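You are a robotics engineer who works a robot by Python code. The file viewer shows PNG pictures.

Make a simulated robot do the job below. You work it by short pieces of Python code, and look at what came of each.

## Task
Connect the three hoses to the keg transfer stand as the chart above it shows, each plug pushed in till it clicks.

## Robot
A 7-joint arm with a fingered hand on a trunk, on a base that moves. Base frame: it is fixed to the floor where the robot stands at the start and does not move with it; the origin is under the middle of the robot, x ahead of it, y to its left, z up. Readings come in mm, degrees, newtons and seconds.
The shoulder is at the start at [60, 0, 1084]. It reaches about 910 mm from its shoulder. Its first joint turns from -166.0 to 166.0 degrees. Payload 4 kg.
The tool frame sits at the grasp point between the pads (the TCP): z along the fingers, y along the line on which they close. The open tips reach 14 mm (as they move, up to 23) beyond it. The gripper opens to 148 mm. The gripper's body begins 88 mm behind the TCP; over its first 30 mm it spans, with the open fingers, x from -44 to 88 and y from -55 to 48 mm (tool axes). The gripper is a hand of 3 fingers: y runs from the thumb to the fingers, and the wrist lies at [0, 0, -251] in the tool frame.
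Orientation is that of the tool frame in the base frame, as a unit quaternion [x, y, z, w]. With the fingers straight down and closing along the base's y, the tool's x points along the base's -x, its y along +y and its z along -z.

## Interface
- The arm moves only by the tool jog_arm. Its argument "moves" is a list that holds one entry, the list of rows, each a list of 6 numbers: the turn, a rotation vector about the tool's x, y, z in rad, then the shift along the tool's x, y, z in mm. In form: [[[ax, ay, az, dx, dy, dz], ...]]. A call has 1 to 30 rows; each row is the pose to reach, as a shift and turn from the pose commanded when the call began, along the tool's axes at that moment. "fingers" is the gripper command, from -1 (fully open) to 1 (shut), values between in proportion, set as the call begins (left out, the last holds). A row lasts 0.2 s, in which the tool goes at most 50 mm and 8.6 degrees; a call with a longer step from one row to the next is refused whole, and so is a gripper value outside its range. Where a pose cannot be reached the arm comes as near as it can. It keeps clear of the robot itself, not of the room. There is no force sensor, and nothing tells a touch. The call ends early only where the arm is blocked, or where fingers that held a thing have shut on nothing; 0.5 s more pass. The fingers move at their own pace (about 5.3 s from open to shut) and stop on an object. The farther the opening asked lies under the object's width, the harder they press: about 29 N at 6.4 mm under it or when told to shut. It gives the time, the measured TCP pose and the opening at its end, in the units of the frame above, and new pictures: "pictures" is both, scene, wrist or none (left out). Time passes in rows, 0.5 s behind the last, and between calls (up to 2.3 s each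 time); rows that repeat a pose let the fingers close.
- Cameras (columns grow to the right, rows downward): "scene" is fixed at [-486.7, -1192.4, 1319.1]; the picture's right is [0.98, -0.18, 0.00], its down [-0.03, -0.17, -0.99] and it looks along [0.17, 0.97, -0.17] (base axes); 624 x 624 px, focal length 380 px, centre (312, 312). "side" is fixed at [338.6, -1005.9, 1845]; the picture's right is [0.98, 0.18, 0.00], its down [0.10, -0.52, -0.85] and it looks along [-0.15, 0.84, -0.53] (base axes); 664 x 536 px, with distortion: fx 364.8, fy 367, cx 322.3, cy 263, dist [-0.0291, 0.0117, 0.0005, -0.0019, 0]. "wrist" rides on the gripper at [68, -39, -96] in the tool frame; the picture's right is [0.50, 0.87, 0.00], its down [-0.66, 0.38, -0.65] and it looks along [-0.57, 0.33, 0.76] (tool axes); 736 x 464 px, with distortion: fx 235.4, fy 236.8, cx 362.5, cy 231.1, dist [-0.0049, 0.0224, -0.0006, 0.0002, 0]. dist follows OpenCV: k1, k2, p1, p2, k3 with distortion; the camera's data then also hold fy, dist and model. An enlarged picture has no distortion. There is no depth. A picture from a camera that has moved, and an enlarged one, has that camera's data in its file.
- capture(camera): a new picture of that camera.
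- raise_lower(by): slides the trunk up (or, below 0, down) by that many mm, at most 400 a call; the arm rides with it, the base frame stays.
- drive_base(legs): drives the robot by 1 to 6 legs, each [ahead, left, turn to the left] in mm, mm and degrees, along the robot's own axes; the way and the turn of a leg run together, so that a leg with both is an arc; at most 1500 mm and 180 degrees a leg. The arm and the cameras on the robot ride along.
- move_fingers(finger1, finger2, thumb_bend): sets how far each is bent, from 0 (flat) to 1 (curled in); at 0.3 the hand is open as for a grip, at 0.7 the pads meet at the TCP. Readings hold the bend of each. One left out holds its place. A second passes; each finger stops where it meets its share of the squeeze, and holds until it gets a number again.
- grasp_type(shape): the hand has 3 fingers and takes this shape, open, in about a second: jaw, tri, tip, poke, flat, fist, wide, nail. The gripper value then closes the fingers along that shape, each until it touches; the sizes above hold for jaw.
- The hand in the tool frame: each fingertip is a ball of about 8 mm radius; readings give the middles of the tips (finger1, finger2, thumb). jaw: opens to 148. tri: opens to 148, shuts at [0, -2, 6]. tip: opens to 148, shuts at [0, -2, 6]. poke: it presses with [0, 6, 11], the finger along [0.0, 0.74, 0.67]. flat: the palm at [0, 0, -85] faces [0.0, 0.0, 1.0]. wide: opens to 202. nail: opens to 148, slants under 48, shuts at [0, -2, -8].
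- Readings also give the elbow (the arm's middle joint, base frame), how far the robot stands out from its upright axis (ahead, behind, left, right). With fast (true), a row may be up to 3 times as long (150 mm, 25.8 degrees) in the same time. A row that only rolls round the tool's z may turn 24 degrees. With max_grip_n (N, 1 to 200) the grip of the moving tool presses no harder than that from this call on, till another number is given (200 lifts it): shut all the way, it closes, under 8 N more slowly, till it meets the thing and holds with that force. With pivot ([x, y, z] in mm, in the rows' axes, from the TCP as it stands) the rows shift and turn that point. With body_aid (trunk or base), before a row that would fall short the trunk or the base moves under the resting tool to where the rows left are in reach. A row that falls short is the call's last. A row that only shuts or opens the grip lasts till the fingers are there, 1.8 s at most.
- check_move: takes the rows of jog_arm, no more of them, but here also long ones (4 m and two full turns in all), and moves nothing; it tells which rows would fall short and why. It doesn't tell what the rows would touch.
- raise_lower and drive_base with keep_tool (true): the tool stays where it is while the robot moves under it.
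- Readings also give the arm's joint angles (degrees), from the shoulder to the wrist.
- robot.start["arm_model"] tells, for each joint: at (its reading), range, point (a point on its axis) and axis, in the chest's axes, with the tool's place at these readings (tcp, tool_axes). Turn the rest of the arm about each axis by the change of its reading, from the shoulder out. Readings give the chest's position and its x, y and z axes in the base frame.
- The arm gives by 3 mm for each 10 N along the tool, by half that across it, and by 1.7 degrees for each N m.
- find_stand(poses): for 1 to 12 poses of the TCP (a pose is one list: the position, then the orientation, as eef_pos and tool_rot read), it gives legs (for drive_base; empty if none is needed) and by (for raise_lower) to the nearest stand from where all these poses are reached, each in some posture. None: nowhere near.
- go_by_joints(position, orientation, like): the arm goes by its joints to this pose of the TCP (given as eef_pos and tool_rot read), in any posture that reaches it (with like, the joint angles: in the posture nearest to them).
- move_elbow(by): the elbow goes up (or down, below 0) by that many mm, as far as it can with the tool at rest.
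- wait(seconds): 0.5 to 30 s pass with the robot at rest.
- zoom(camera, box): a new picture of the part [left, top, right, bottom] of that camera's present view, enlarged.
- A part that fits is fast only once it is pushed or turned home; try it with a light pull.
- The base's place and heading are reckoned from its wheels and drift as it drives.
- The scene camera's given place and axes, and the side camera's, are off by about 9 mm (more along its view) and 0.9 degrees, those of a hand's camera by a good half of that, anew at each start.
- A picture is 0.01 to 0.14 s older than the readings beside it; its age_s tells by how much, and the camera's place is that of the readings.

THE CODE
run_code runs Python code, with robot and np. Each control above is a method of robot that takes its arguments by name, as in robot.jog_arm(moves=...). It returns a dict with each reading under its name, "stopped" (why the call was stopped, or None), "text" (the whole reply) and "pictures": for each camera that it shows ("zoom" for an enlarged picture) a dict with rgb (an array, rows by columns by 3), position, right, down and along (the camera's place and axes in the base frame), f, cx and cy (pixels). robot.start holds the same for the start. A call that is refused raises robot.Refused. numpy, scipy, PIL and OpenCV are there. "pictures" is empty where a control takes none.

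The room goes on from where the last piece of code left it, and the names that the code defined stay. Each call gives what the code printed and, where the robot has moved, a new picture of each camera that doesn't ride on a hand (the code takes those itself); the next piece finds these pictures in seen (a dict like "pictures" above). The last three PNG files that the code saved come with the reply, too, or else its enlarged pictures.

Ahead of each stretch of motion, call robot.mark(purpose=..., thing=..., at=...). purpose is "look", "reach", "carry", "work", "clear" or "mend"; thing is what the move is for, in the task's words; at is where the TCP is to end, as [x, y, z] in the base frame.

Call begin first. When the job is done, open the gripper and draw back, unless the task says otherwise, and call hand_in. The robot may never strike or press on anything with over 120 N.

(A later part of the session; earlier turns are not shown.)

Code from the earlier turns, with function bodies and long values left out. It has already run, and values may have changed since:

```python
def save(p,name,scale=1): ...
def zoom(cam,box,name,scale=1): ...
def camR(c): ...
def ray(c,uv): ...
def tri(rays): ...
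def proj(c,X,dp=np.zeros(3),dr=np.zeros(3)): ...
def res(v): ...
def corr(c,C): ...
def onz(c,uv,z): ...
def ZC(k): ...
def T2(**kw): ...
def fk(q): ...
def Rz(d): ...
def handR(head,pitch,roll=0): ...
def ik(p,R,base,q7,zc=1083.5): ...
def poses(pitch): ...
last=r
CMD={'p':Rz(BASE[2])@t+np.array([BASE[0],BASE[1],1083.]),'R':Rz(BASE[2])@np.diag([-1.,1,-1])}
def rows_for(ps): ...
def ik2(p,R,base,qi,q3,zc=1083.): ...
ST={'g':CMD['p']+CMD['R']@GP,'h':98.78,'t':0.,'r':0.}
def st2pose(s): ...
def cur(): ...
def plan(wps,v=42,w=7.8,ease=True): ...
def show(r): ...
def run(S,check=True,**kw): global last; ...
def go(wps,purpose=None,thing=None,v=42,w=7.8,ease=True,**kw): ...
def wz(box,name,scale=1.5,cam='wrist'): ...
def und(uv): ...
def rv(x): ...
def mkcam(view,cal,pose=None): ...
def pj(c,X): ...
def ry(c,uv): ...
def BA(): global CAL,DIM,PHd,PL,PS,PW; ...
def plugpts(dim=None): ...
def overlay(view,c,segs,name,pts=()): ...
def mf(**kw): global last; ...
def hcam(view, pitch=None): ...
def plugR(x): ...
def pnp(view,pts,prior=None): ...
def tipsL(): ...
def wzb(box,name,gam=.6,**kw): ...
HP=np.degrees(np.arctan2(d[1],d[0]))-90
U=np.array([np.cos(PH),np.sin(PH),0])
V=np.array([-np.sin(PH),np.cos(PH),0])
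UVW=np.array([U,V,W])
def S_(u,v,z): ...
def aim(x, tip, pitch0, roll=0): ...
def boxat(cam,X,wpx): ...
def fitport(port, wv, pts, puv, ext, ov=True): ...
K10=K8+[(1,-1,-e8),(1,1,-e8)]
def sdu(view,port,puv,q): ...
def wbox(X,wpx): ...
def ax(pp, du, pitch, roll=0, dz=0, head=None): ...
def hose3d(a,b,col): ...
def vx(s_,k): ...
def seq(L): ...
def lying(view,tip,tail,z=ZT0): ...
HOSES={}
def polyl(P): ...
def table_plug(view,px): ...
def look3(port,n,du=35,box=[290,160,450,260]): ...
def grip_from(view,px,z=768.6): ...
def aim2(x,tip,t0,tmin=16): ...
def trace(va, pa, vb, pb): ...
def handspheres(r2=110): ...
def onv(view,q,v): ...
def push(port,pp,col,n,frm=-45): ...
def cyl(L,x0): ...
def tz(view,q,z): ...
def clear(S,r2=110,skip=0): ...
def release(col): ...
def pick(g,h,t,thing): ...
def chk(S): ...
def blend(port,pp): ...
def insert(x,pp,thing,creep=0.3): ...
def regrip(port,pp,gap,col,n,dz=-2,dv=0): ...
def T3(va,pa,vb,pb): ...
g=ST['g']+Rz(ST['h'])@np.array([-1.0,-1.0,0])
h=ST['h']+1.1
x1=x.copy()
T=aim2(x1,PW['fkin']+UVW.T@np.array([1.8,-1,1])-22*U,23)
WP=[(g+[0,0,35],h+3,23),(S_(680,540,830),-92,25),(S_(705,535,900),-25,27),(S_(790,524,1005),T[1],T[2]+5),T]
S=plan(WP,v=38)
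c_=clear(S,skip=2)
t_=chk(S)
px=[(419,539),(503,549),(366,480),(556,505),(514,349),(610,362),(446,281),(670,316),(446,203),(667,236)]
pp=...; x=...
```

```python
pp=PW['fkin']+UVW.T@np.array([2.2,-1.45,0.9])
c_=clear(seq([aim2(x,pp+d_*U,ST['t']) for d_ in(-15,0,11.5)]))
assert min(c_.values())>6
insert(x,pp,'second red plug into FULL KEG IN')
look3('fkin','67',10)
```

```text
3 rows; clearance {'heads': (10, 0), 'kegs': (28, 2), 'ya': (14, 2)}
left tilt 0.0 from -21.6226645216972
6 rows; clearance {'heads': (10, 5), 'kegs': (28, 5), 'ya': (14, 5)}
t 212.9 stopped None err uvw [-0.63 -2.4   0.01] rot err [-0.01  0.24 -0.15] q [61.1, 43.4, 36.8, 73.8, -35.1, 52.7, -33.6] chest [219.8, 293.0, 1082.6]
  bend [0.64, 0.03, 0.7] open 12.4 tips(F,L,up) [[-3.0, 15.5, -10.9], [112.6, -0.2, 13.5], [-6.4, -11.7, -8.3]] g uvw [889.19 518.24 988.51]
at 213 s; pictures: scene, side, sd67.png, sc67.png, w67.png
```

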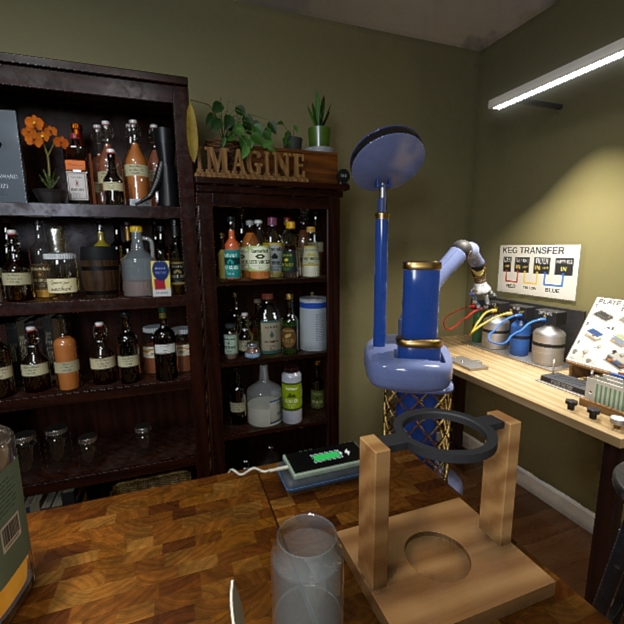

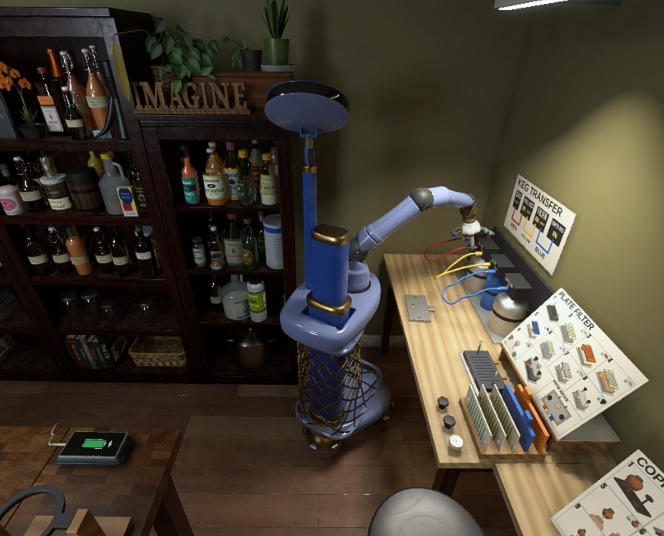

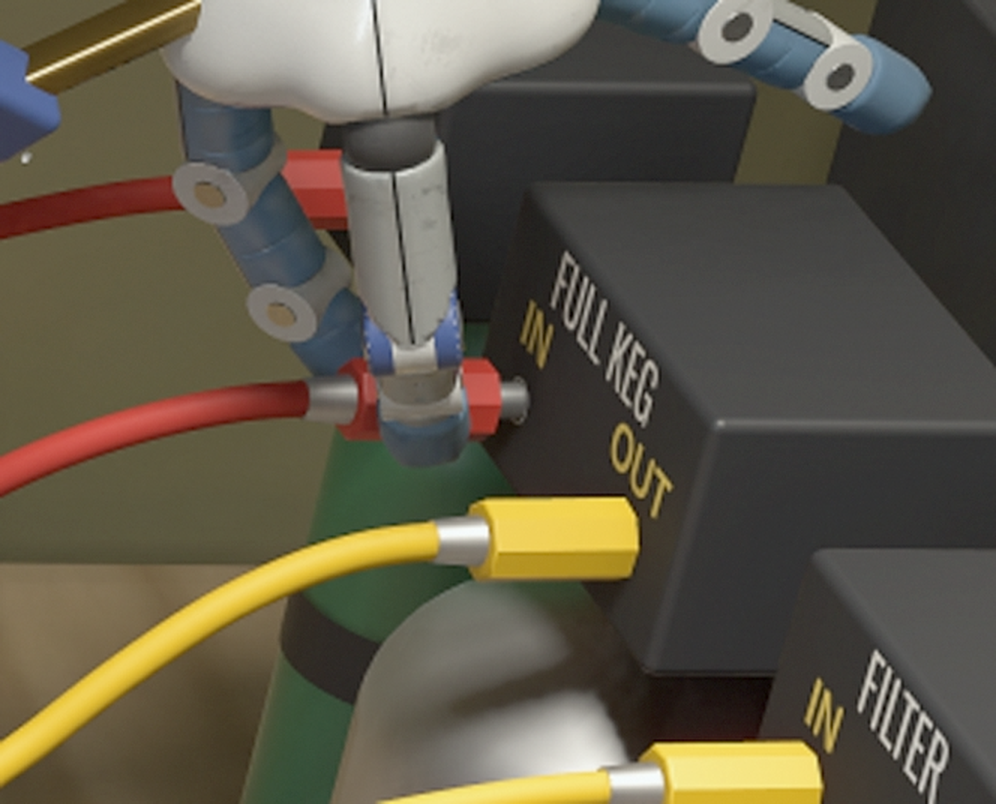

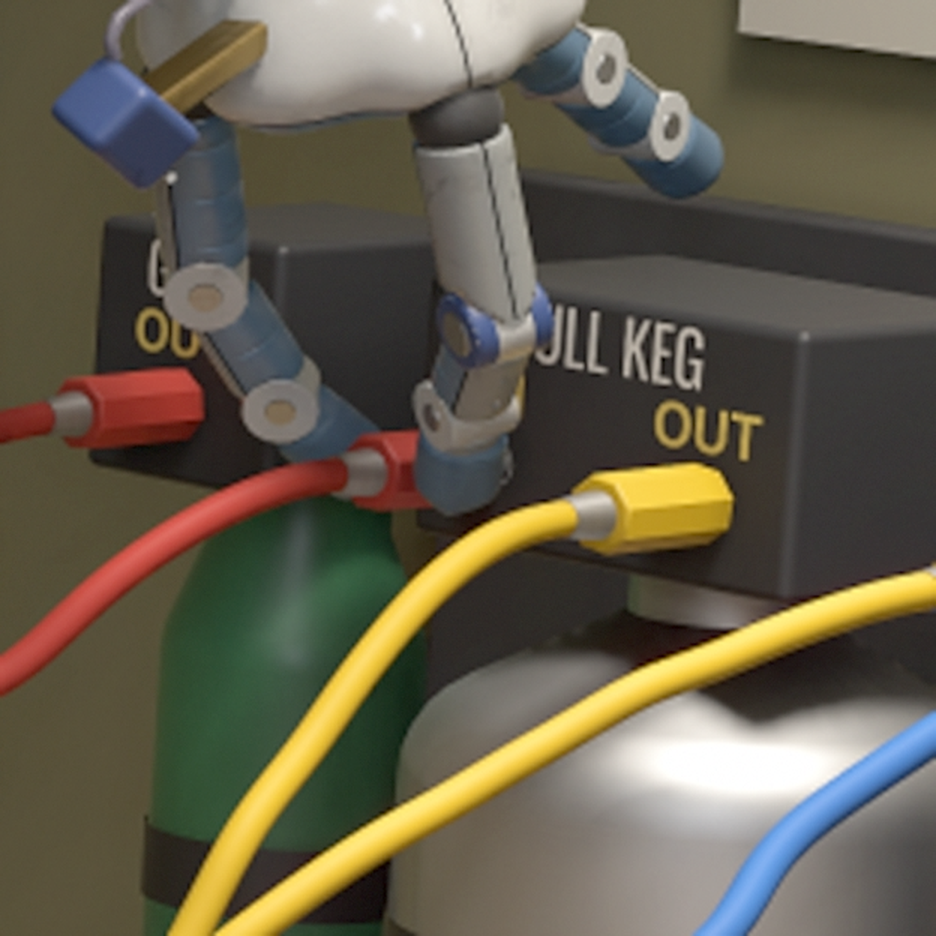

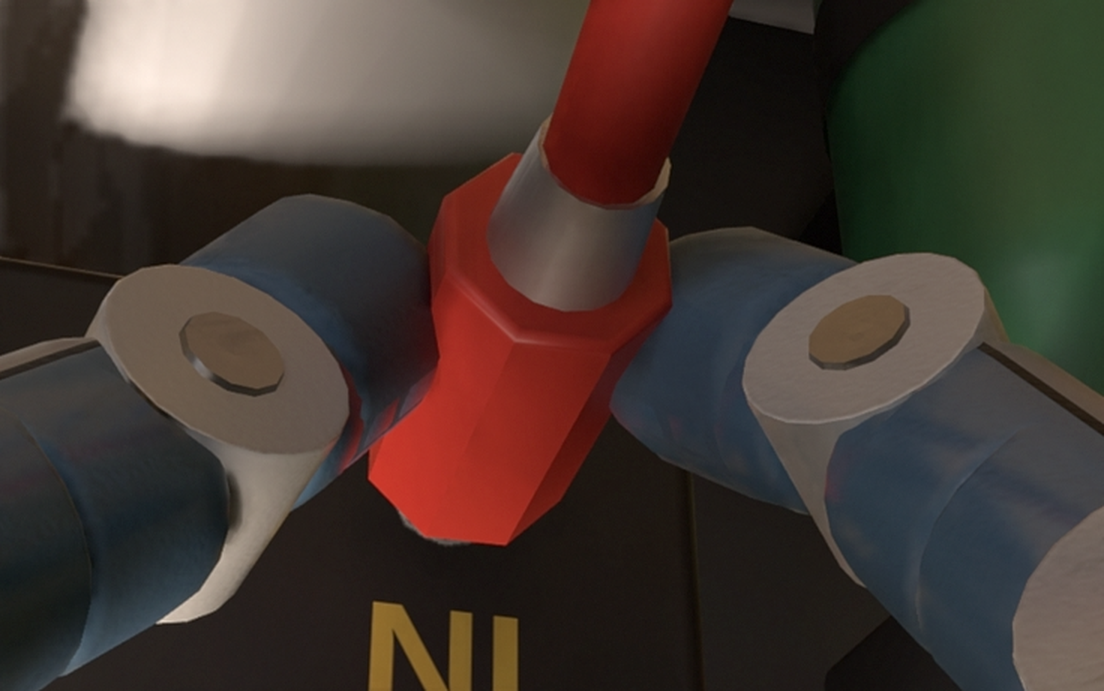

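```python
gap=7.2;d=-35.5-gap
for PT_,RL_ in((78,-8),(78,-14),(78,0),(78,8)):
    S=plan([ax(pp,d+3,48,RL_*.7,3),ax(pp,d-2,PT_,RL_,-2)]);S=np.r_[S,seq([ax(pp,dd,PT_,RL_) for dd in(-40,-25)])]
    clear(S);print(PT_,RL_,chk(S))
wzb([0,0,736,464],'wfull',gam=.7)
wzb(boxat('side',S_(780,540,920),90),'sdfull',cam='side',gam=.7)
wzb(boxat('scene',S_(780,540,920),90),'scfull',cam='scene',gam=.7)
```

```text
12 rows; clearance {'heads': (14, 0), 'kegs': (17, 11), 'ya': (-1, 11)}
78 -8 every row is in reach
12 rows; clearance {'heads': (14, 0), 'kegs': (15, 11), 'ya': (-1, 11)}
78 -14 every row is in reach
12 rows; clearance {'heads': (14, 0), 'kegs': (15, 11), 'ya': (3, 11), 'rup': (42, 11)}
78 0 every row is in reach
12 rows; clearance {'heads': (14, 0), 'kegs': (12, 11), 'ya': (6, 10), 'rup': (40, 11)}
78 8 every row is in reach
at 213 s; pictures: scene, side, wfull.png, sdfull.png, scfull.png
```

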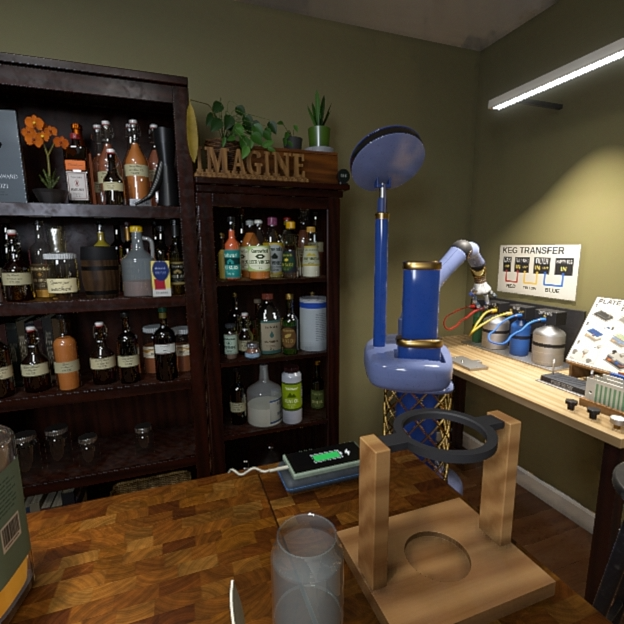

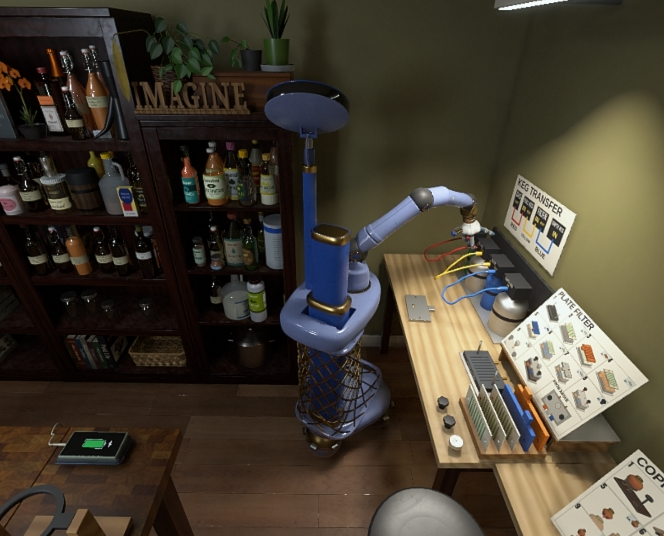

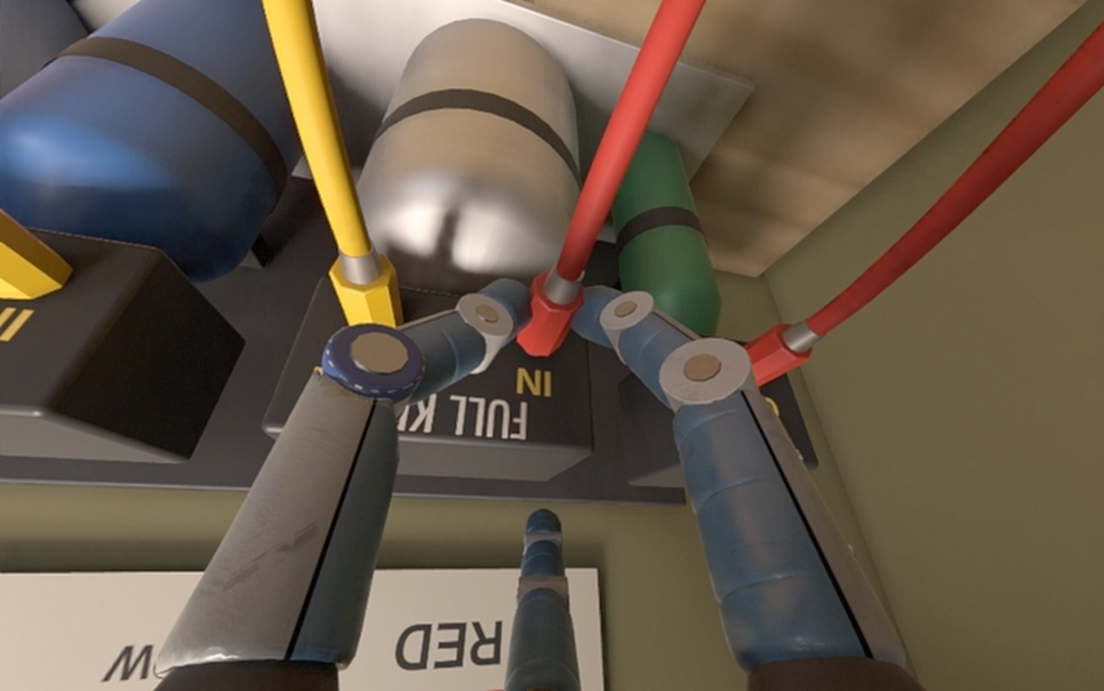

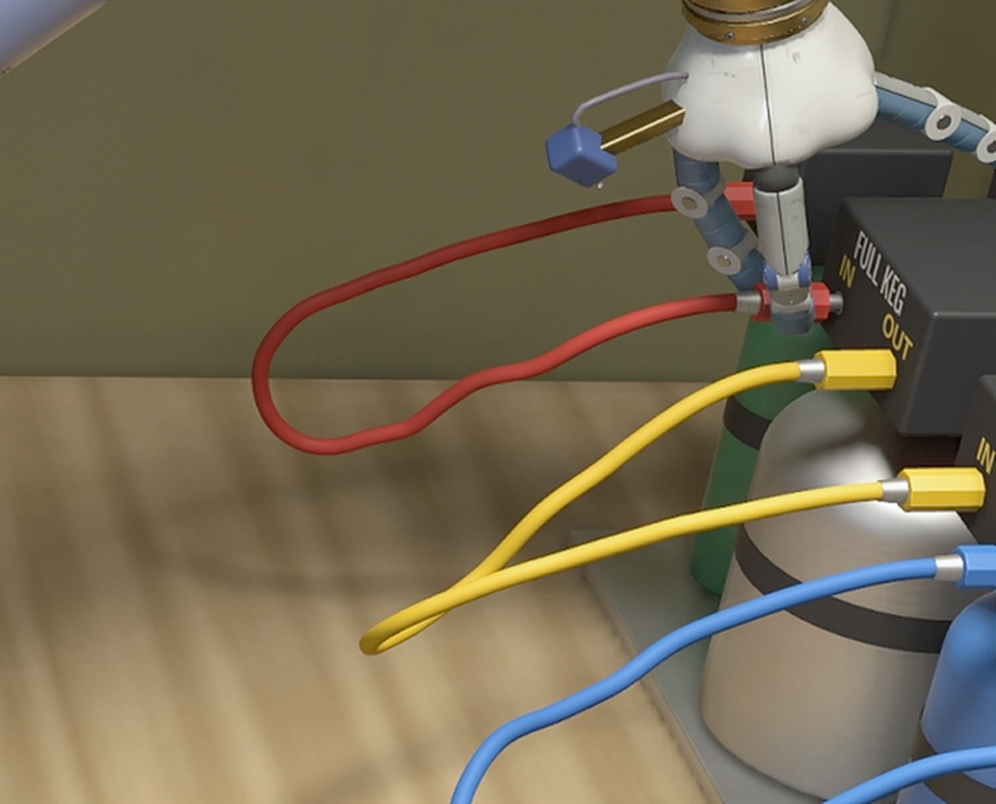

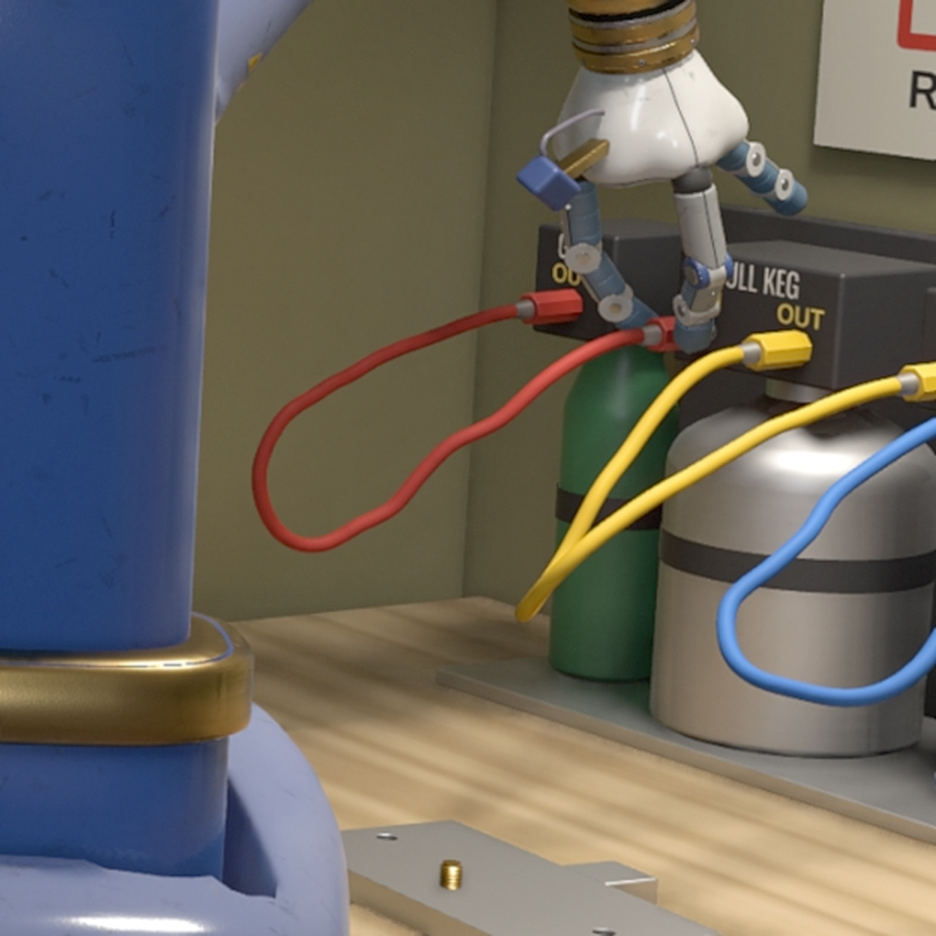

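```python
PT,RL=78,-5
regrip('fkin',pp-0.6*U+np.array([0,0,.5]),gap,'red','68',dz=-2.5,dv=0)
```

```text
t 214.2 stopped None err uvw [-0.54 -1.2   0.81] rot err [-0.05  0.13 -0.04] q [61.1, 43.4, 36.8, 73.7, -35.2, 52.5, -33.5] chest [220.0, 293.0, 1082.5]
  bend [0.6, 0.03, 0.6] open 31.7 tips(F,L,up) [[-12.6, 23.2, -6.5], [112.6, -0.2, 13.5], [-12.4, -23.4, -6.9]] g uvw [889.19 518.24 988.51]
t 216.9 stopped None err uvw [-0.55 -1.64  1.27] rot err [ 0.01 -0.08 -0.27] q [25.7, 39.1, -0.9, 118.5, -140.2, 59.8, 100.9] chest [219.9, 293.1, 1082.6]
  bend [0.61, 0.58, 0.62] open 34.5 tips(F,L,up) [[-11.5, 21.9, -6.7], [30.6, -0.4, -5.2], [-12.5, -21.1, -6.0]] g uvw [874.61 521.19 974.03]
t 219.4 stopped None err uvw [-1.98 -0.62  0.57] rot err [-0.07 -0.28 -0.06] q [25.7, 38.8, -0.9, 118.5, -140.4, 59.8, 100.8] chest [219.7, 293.2, 1082.6]
  bend [0.68, 0.7, 0.68] open 7.9 tips(F,L,up) [[-5.3, 10.2, -6.0], [8.8, 0.5, -3.7], [-5.4, -8.7, -5.2]] g uvw [876.61 521.19 976.53]
at 219 s; pictures: scene, side, sd68a.png, w68.png, sd68.png
```

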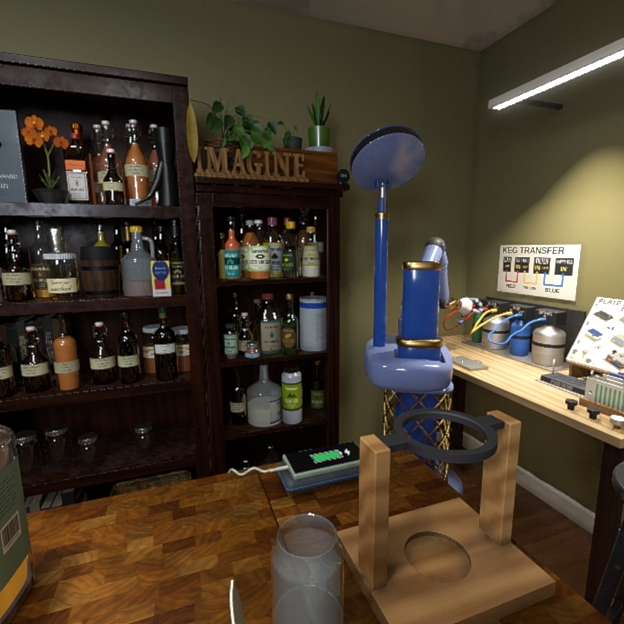

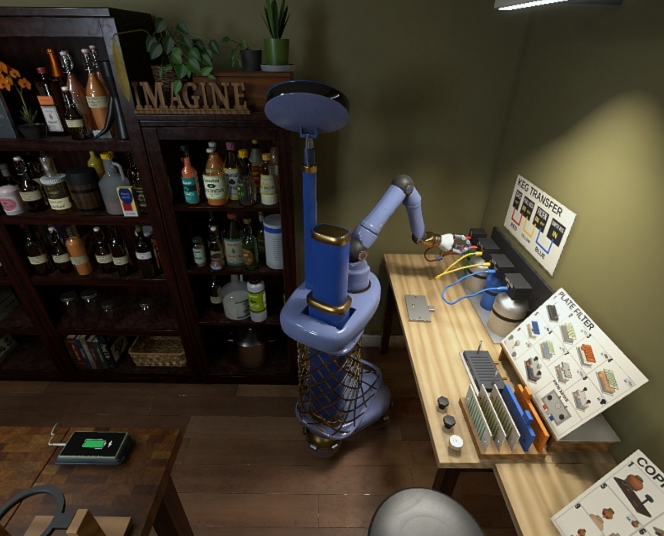

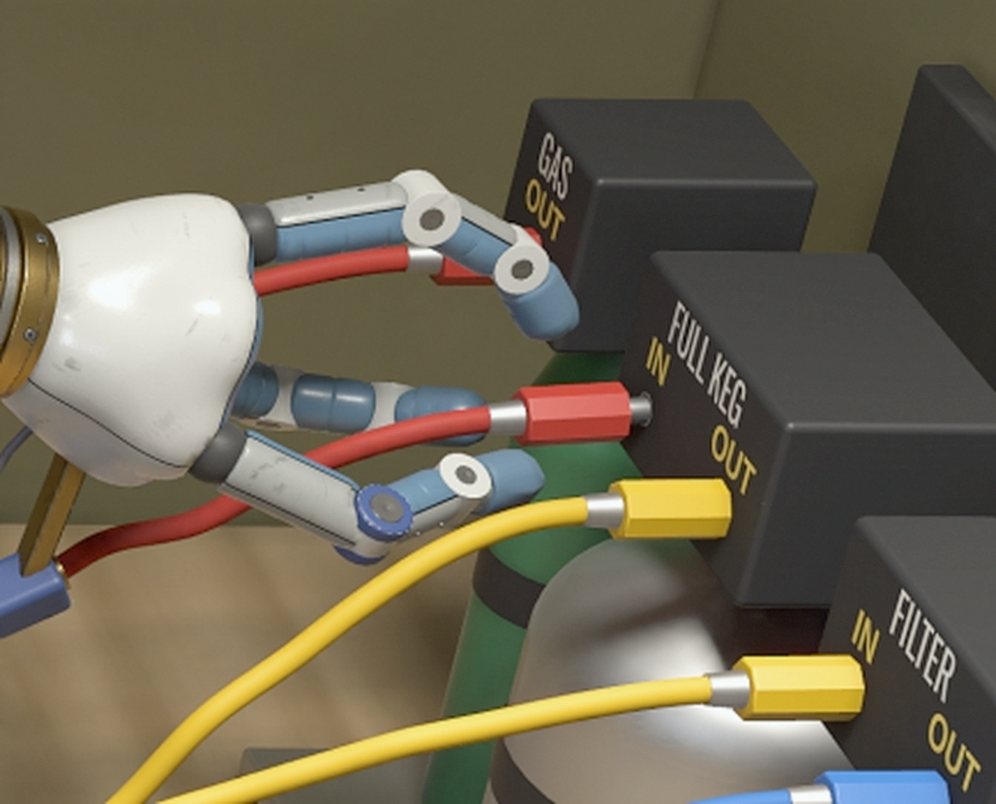

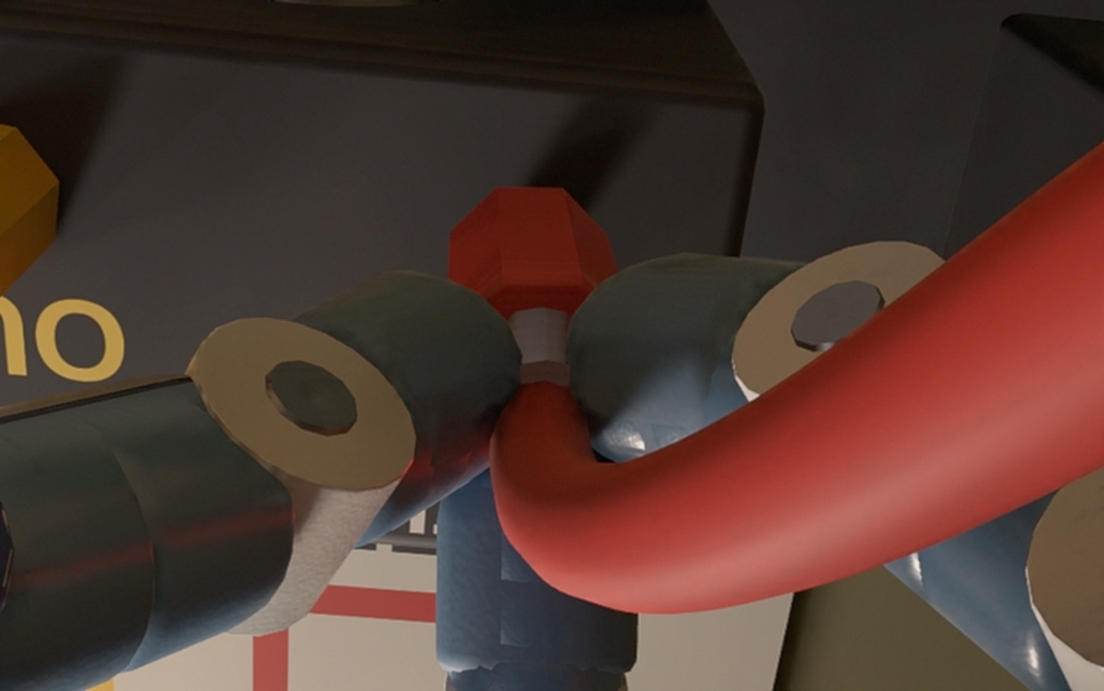

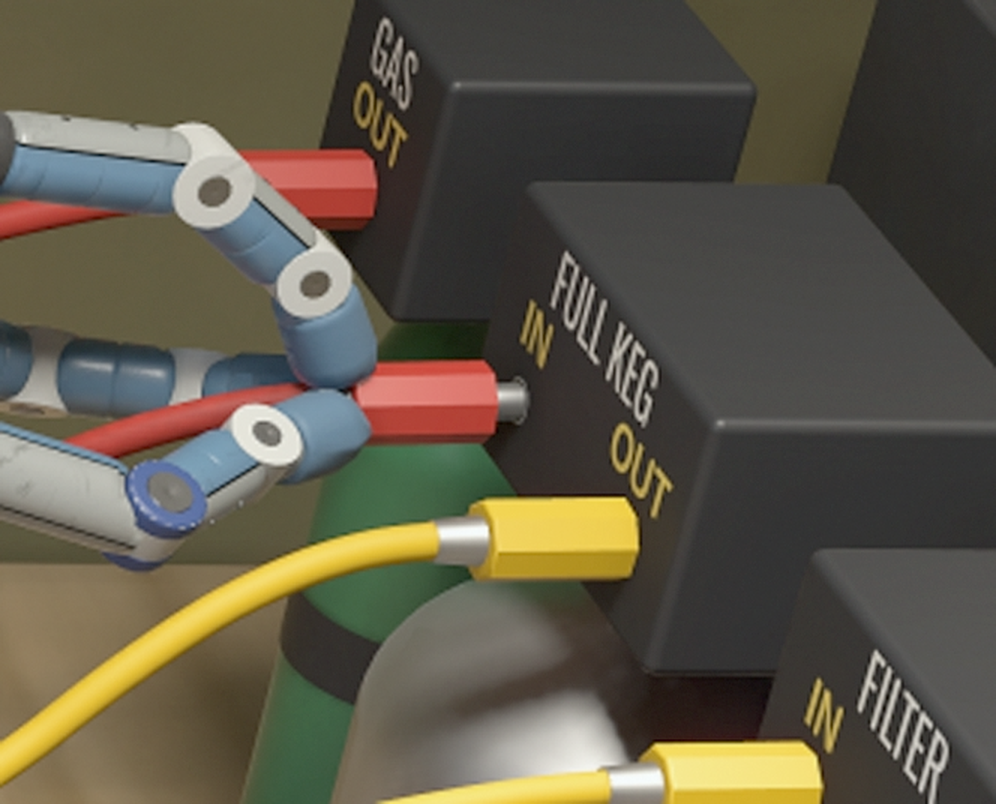

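```python
pq=pp-0.9*U+np.array([0,0,.8])
robot.mark(purpose='work',thing='push red plug home',at=[float(a) for a in (pq-31*U).round()])
run(seq([ax(pq-2.5*s*V,-42.5+18*s,PT,RL) for s in(.25,.5,.75,1)]))
wzb(boxat('side',PW['fkin']-10*U,34),'sd69a',cam='side',gam=.7)
e=(np.array(last['eef_pos'])-CMD['p'])@U
if e>-13.0:
    robot.mark(purpose='work',thing='light pull on red plug',at=[float(a) for a in (pq-46*U).round()])
    run(seq([ax(pq-1*V,-33.5,PT,RL),ax(pq,-40.3,PT,RL)]))
    wzb(boxat('side',PW['fkin']-10*U,34),'sd69',cam='side',gam=.7)
wzb([285,150,445,265],'w69',gam=.7)
```

```text
t 220.3 stopped None err uvw [-12.53   2.23   1.17] rot err [-0.06 -0.16  0.56] q [26.5, 39.3, -1.2, 116.8, -141.4, 58.0, 100.5] chest [216.7, 293.2, 1083.0]
  bend [0.68, 0.7, 0.68] open 8.4 tips(F,L,up) [[-5.3, 10.2, -6.0], [8.8, 0.5, -3.7], [-5.4, -8.7, -5.2]] g uvw [894.51 518.69 976.83]
t 221.2 stopped None err uvw [ 4.24 -2.45  0.57] rot err [-0.13 -0.32  0.19] q [26.1, 39.0, -1.0, 117.6, -140.8, 59.0, 100.6] chest [221.1, 293.9, 1082.1]
  bend [0.68, 0.7, 0.68] open 8.1 tips(F,L,up) [[-5.3, 10.2, -6.0], [8.8, 0.5, -3.7], [-5.4, -8.7, -5.2]] g uvw [878.71 521.19 976.83]
at 221 s; pictures: scene, side, sd69a.png, sd69.png, w69.png
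```

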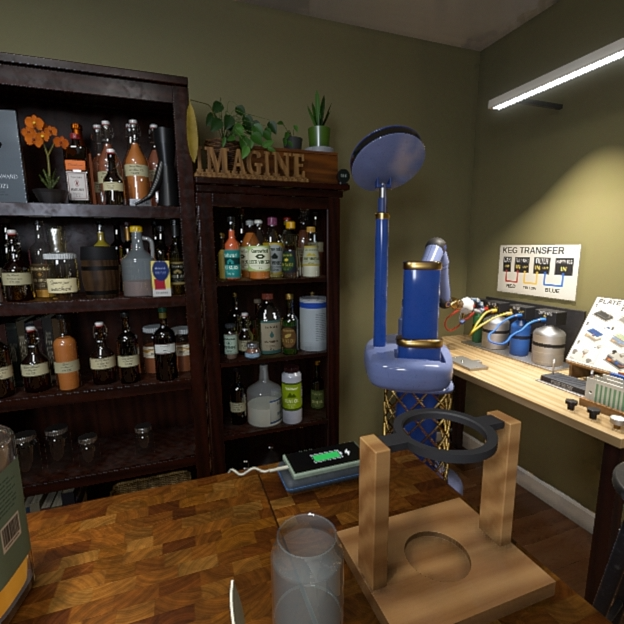

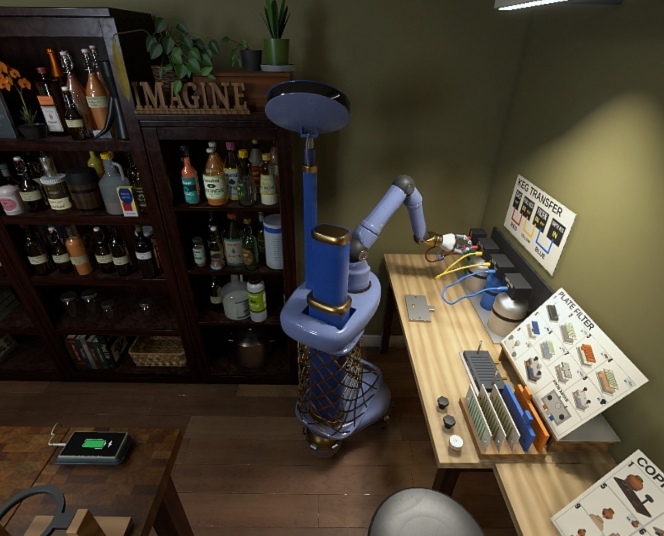

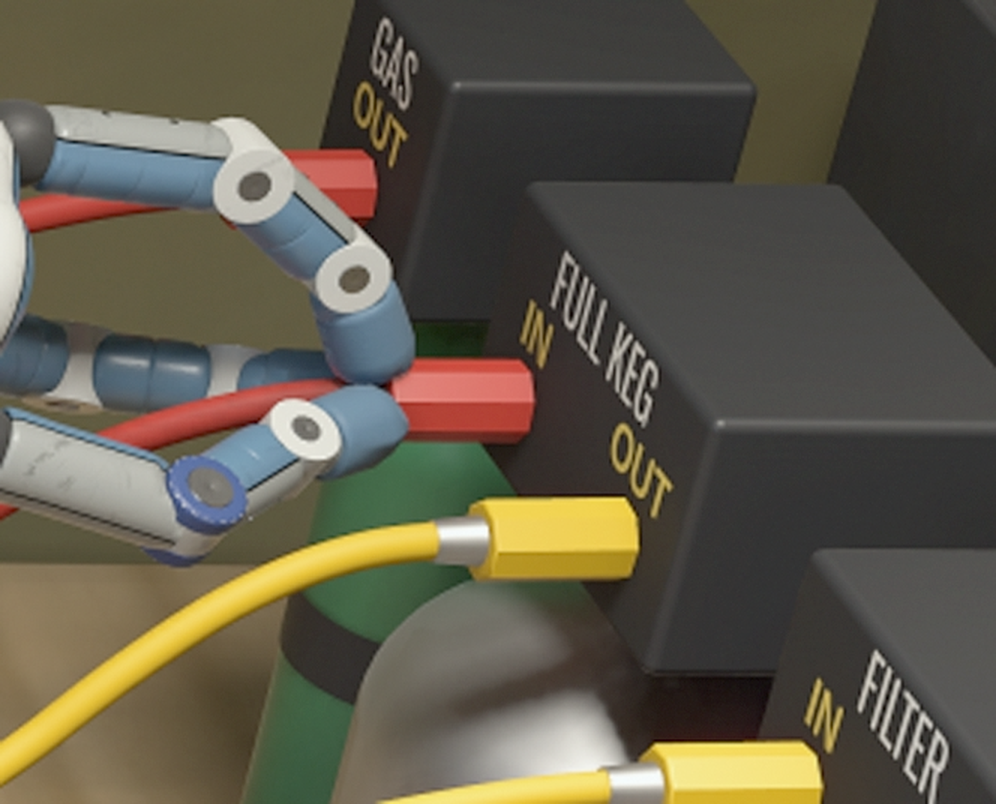

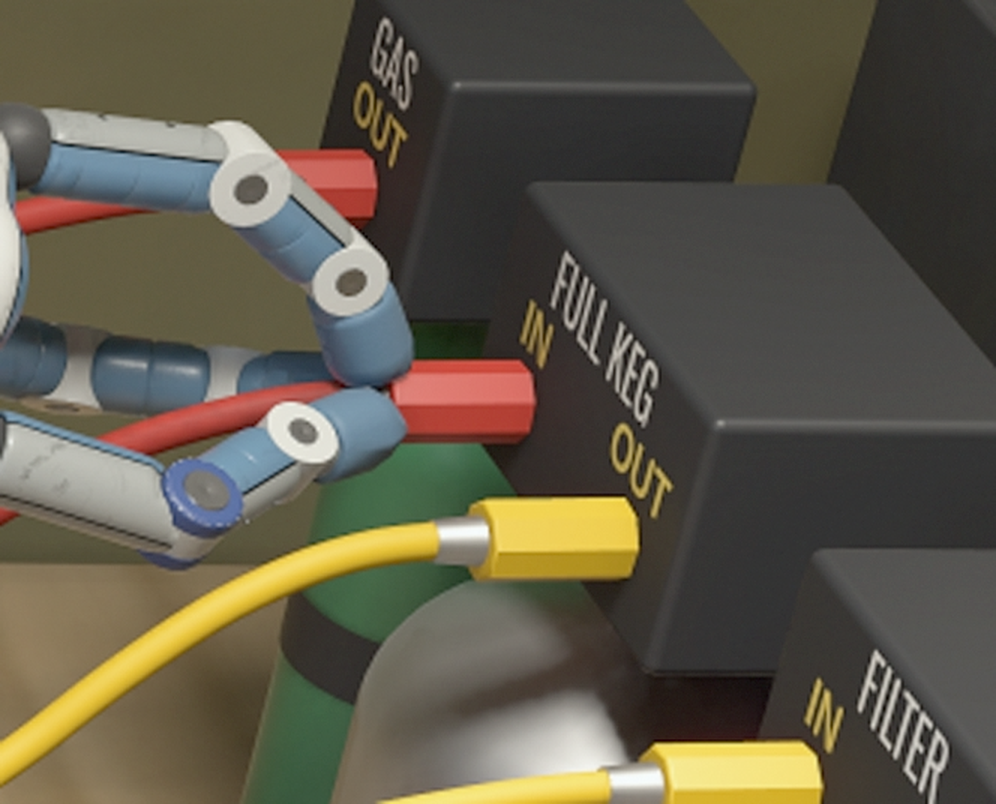

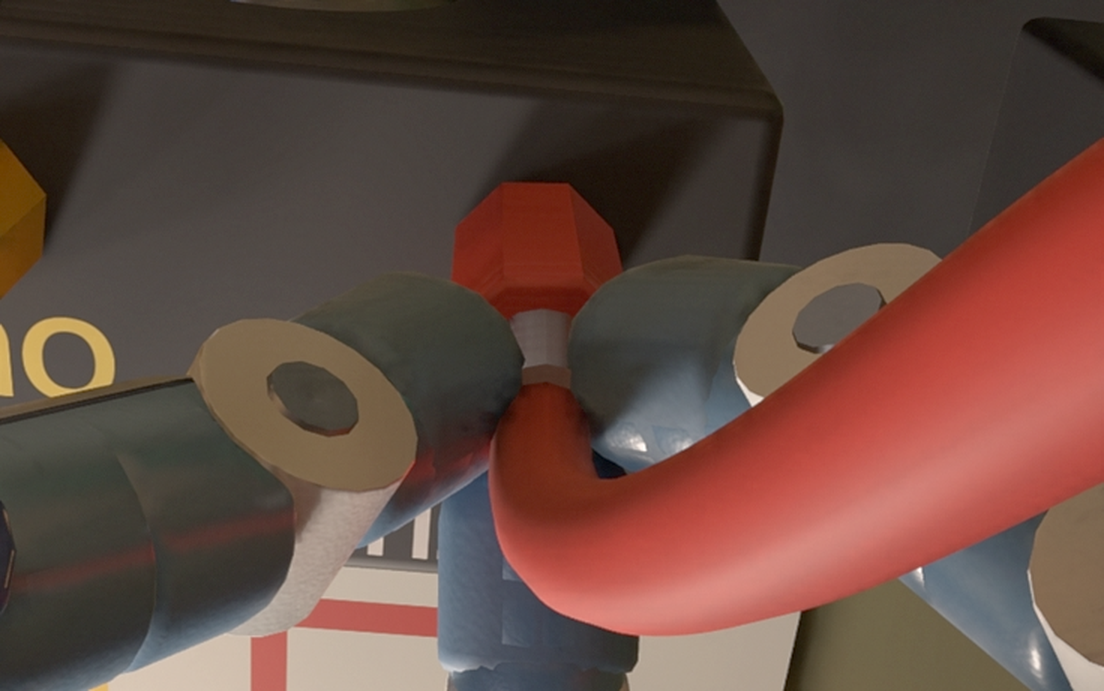

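```python
WP=[(S_(862,520,1075),HP,52,RL/2),(S_(800,510,1160),HP,40),(S_(720,490,1200),HP,35)]
S=plan(WP,v=36);clear(S,skip=3,r2=82);t_=chk(S);print(t_);assert t_.startswith('every')
robot.mark(purpose='clear',thing='red hose plug',at=[float(a) for a in st2pose(S[-1])[0].round()])
mf(finger1=0.615,thumb_bend=0.615,finger2=0.55)
go(WP,'clear','keg transfer stand',v=36,fingers=-1)
wzb(boxat('side',S_(880,480,984),62),'sd70',cam='side',gam=.7)
wzb(boxat('side',S_(880,260,984),66),'sd71',cam='side',gam=.7)
wzb(boxat('scene',S_(850,330,1010),170),'sc70',cam='scene',gam=.7)
```

```text
10 rows; clearance {}
every row is in reach
t 222.2 stopped None err uvw [ 0.6  -2.38 -0.53] rot err [ 0.02 -0.11 -0.11] q [26.0, 38.9, -1.0, 117.8, -140.3, 59.0, 100.4] chest [219.2, 293.9, 1083.0]
  bend [0.61, 0.57, 0.61] open 28.1 tips(F,L,up) [[-13.0, 21.7, -4.7], [32.3, -0.4, -5.2], [-12.2, -21.4, -6.4]] g uvw [878.71 521.19 976.83]
t 224.8 stopped None err uvw [ 1.53 -3.06  0.19] rot err [ 0.15 -0.16  0.34] q [40.3, -3.8, 11.9, 101.3, -20.9, 53.3, -20.6] chest [219.4, 294.0, 1083.3]
  bend [0.05, 0.05, 0.0] open 200.7 tips(F,L,up) [[-54.6, 95.6, 12.6], [109.4, -0.3, 12.2], [-54.3, -94.6, 12.7]] g uvw [ 720.  490. 1200.]
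at 225 s; pictures: scene, side, sd70.png, sd71.png, sc70.png
```

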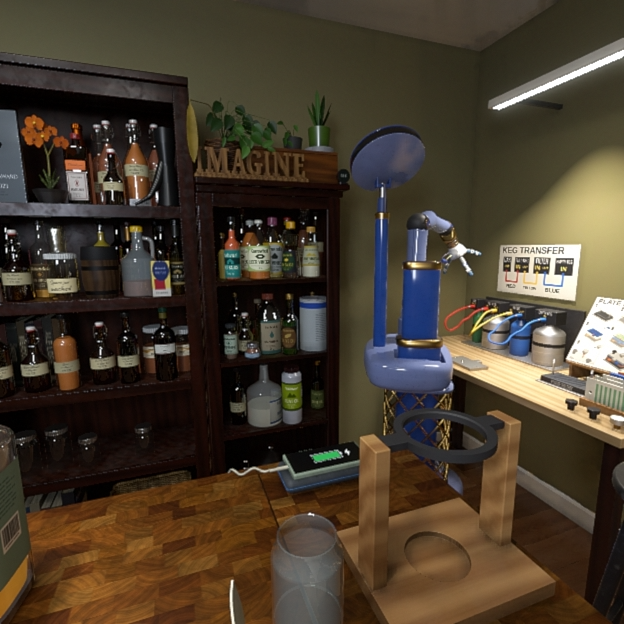

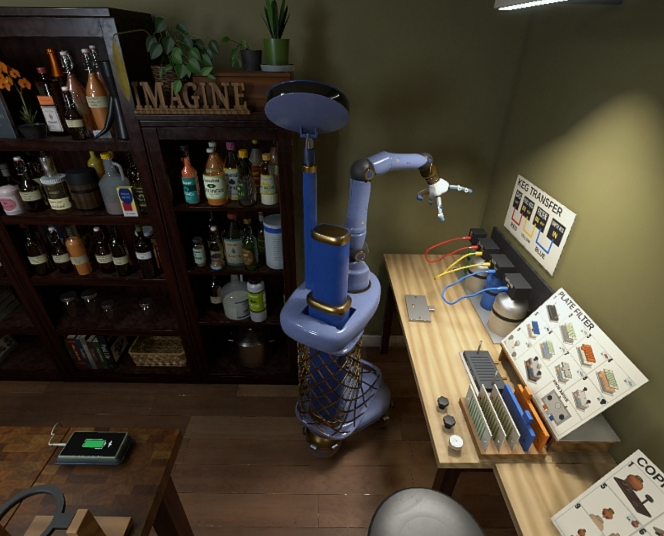

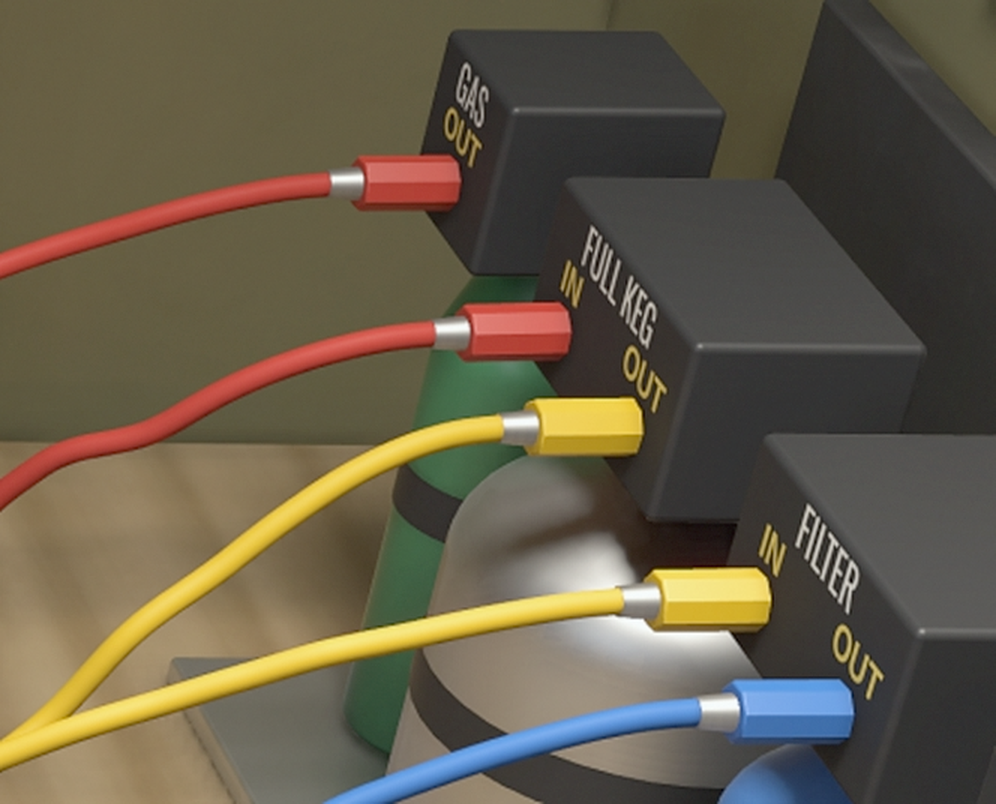

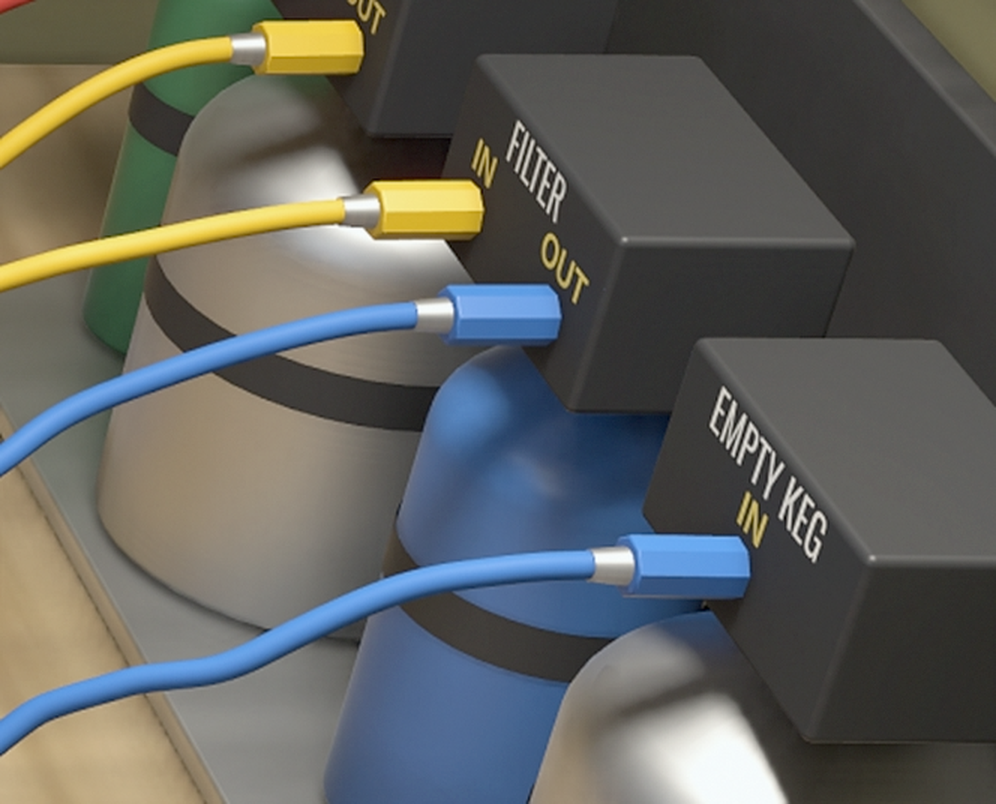

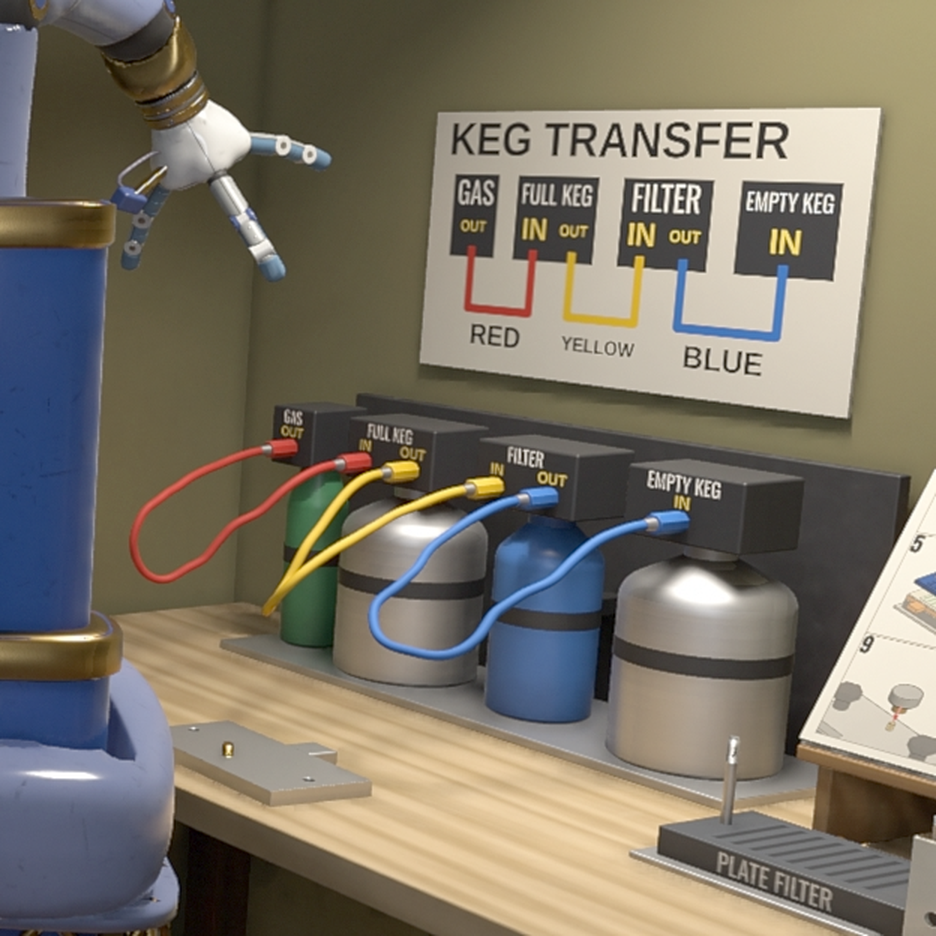

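Request:
hand_in()

```text
Handed in.
```

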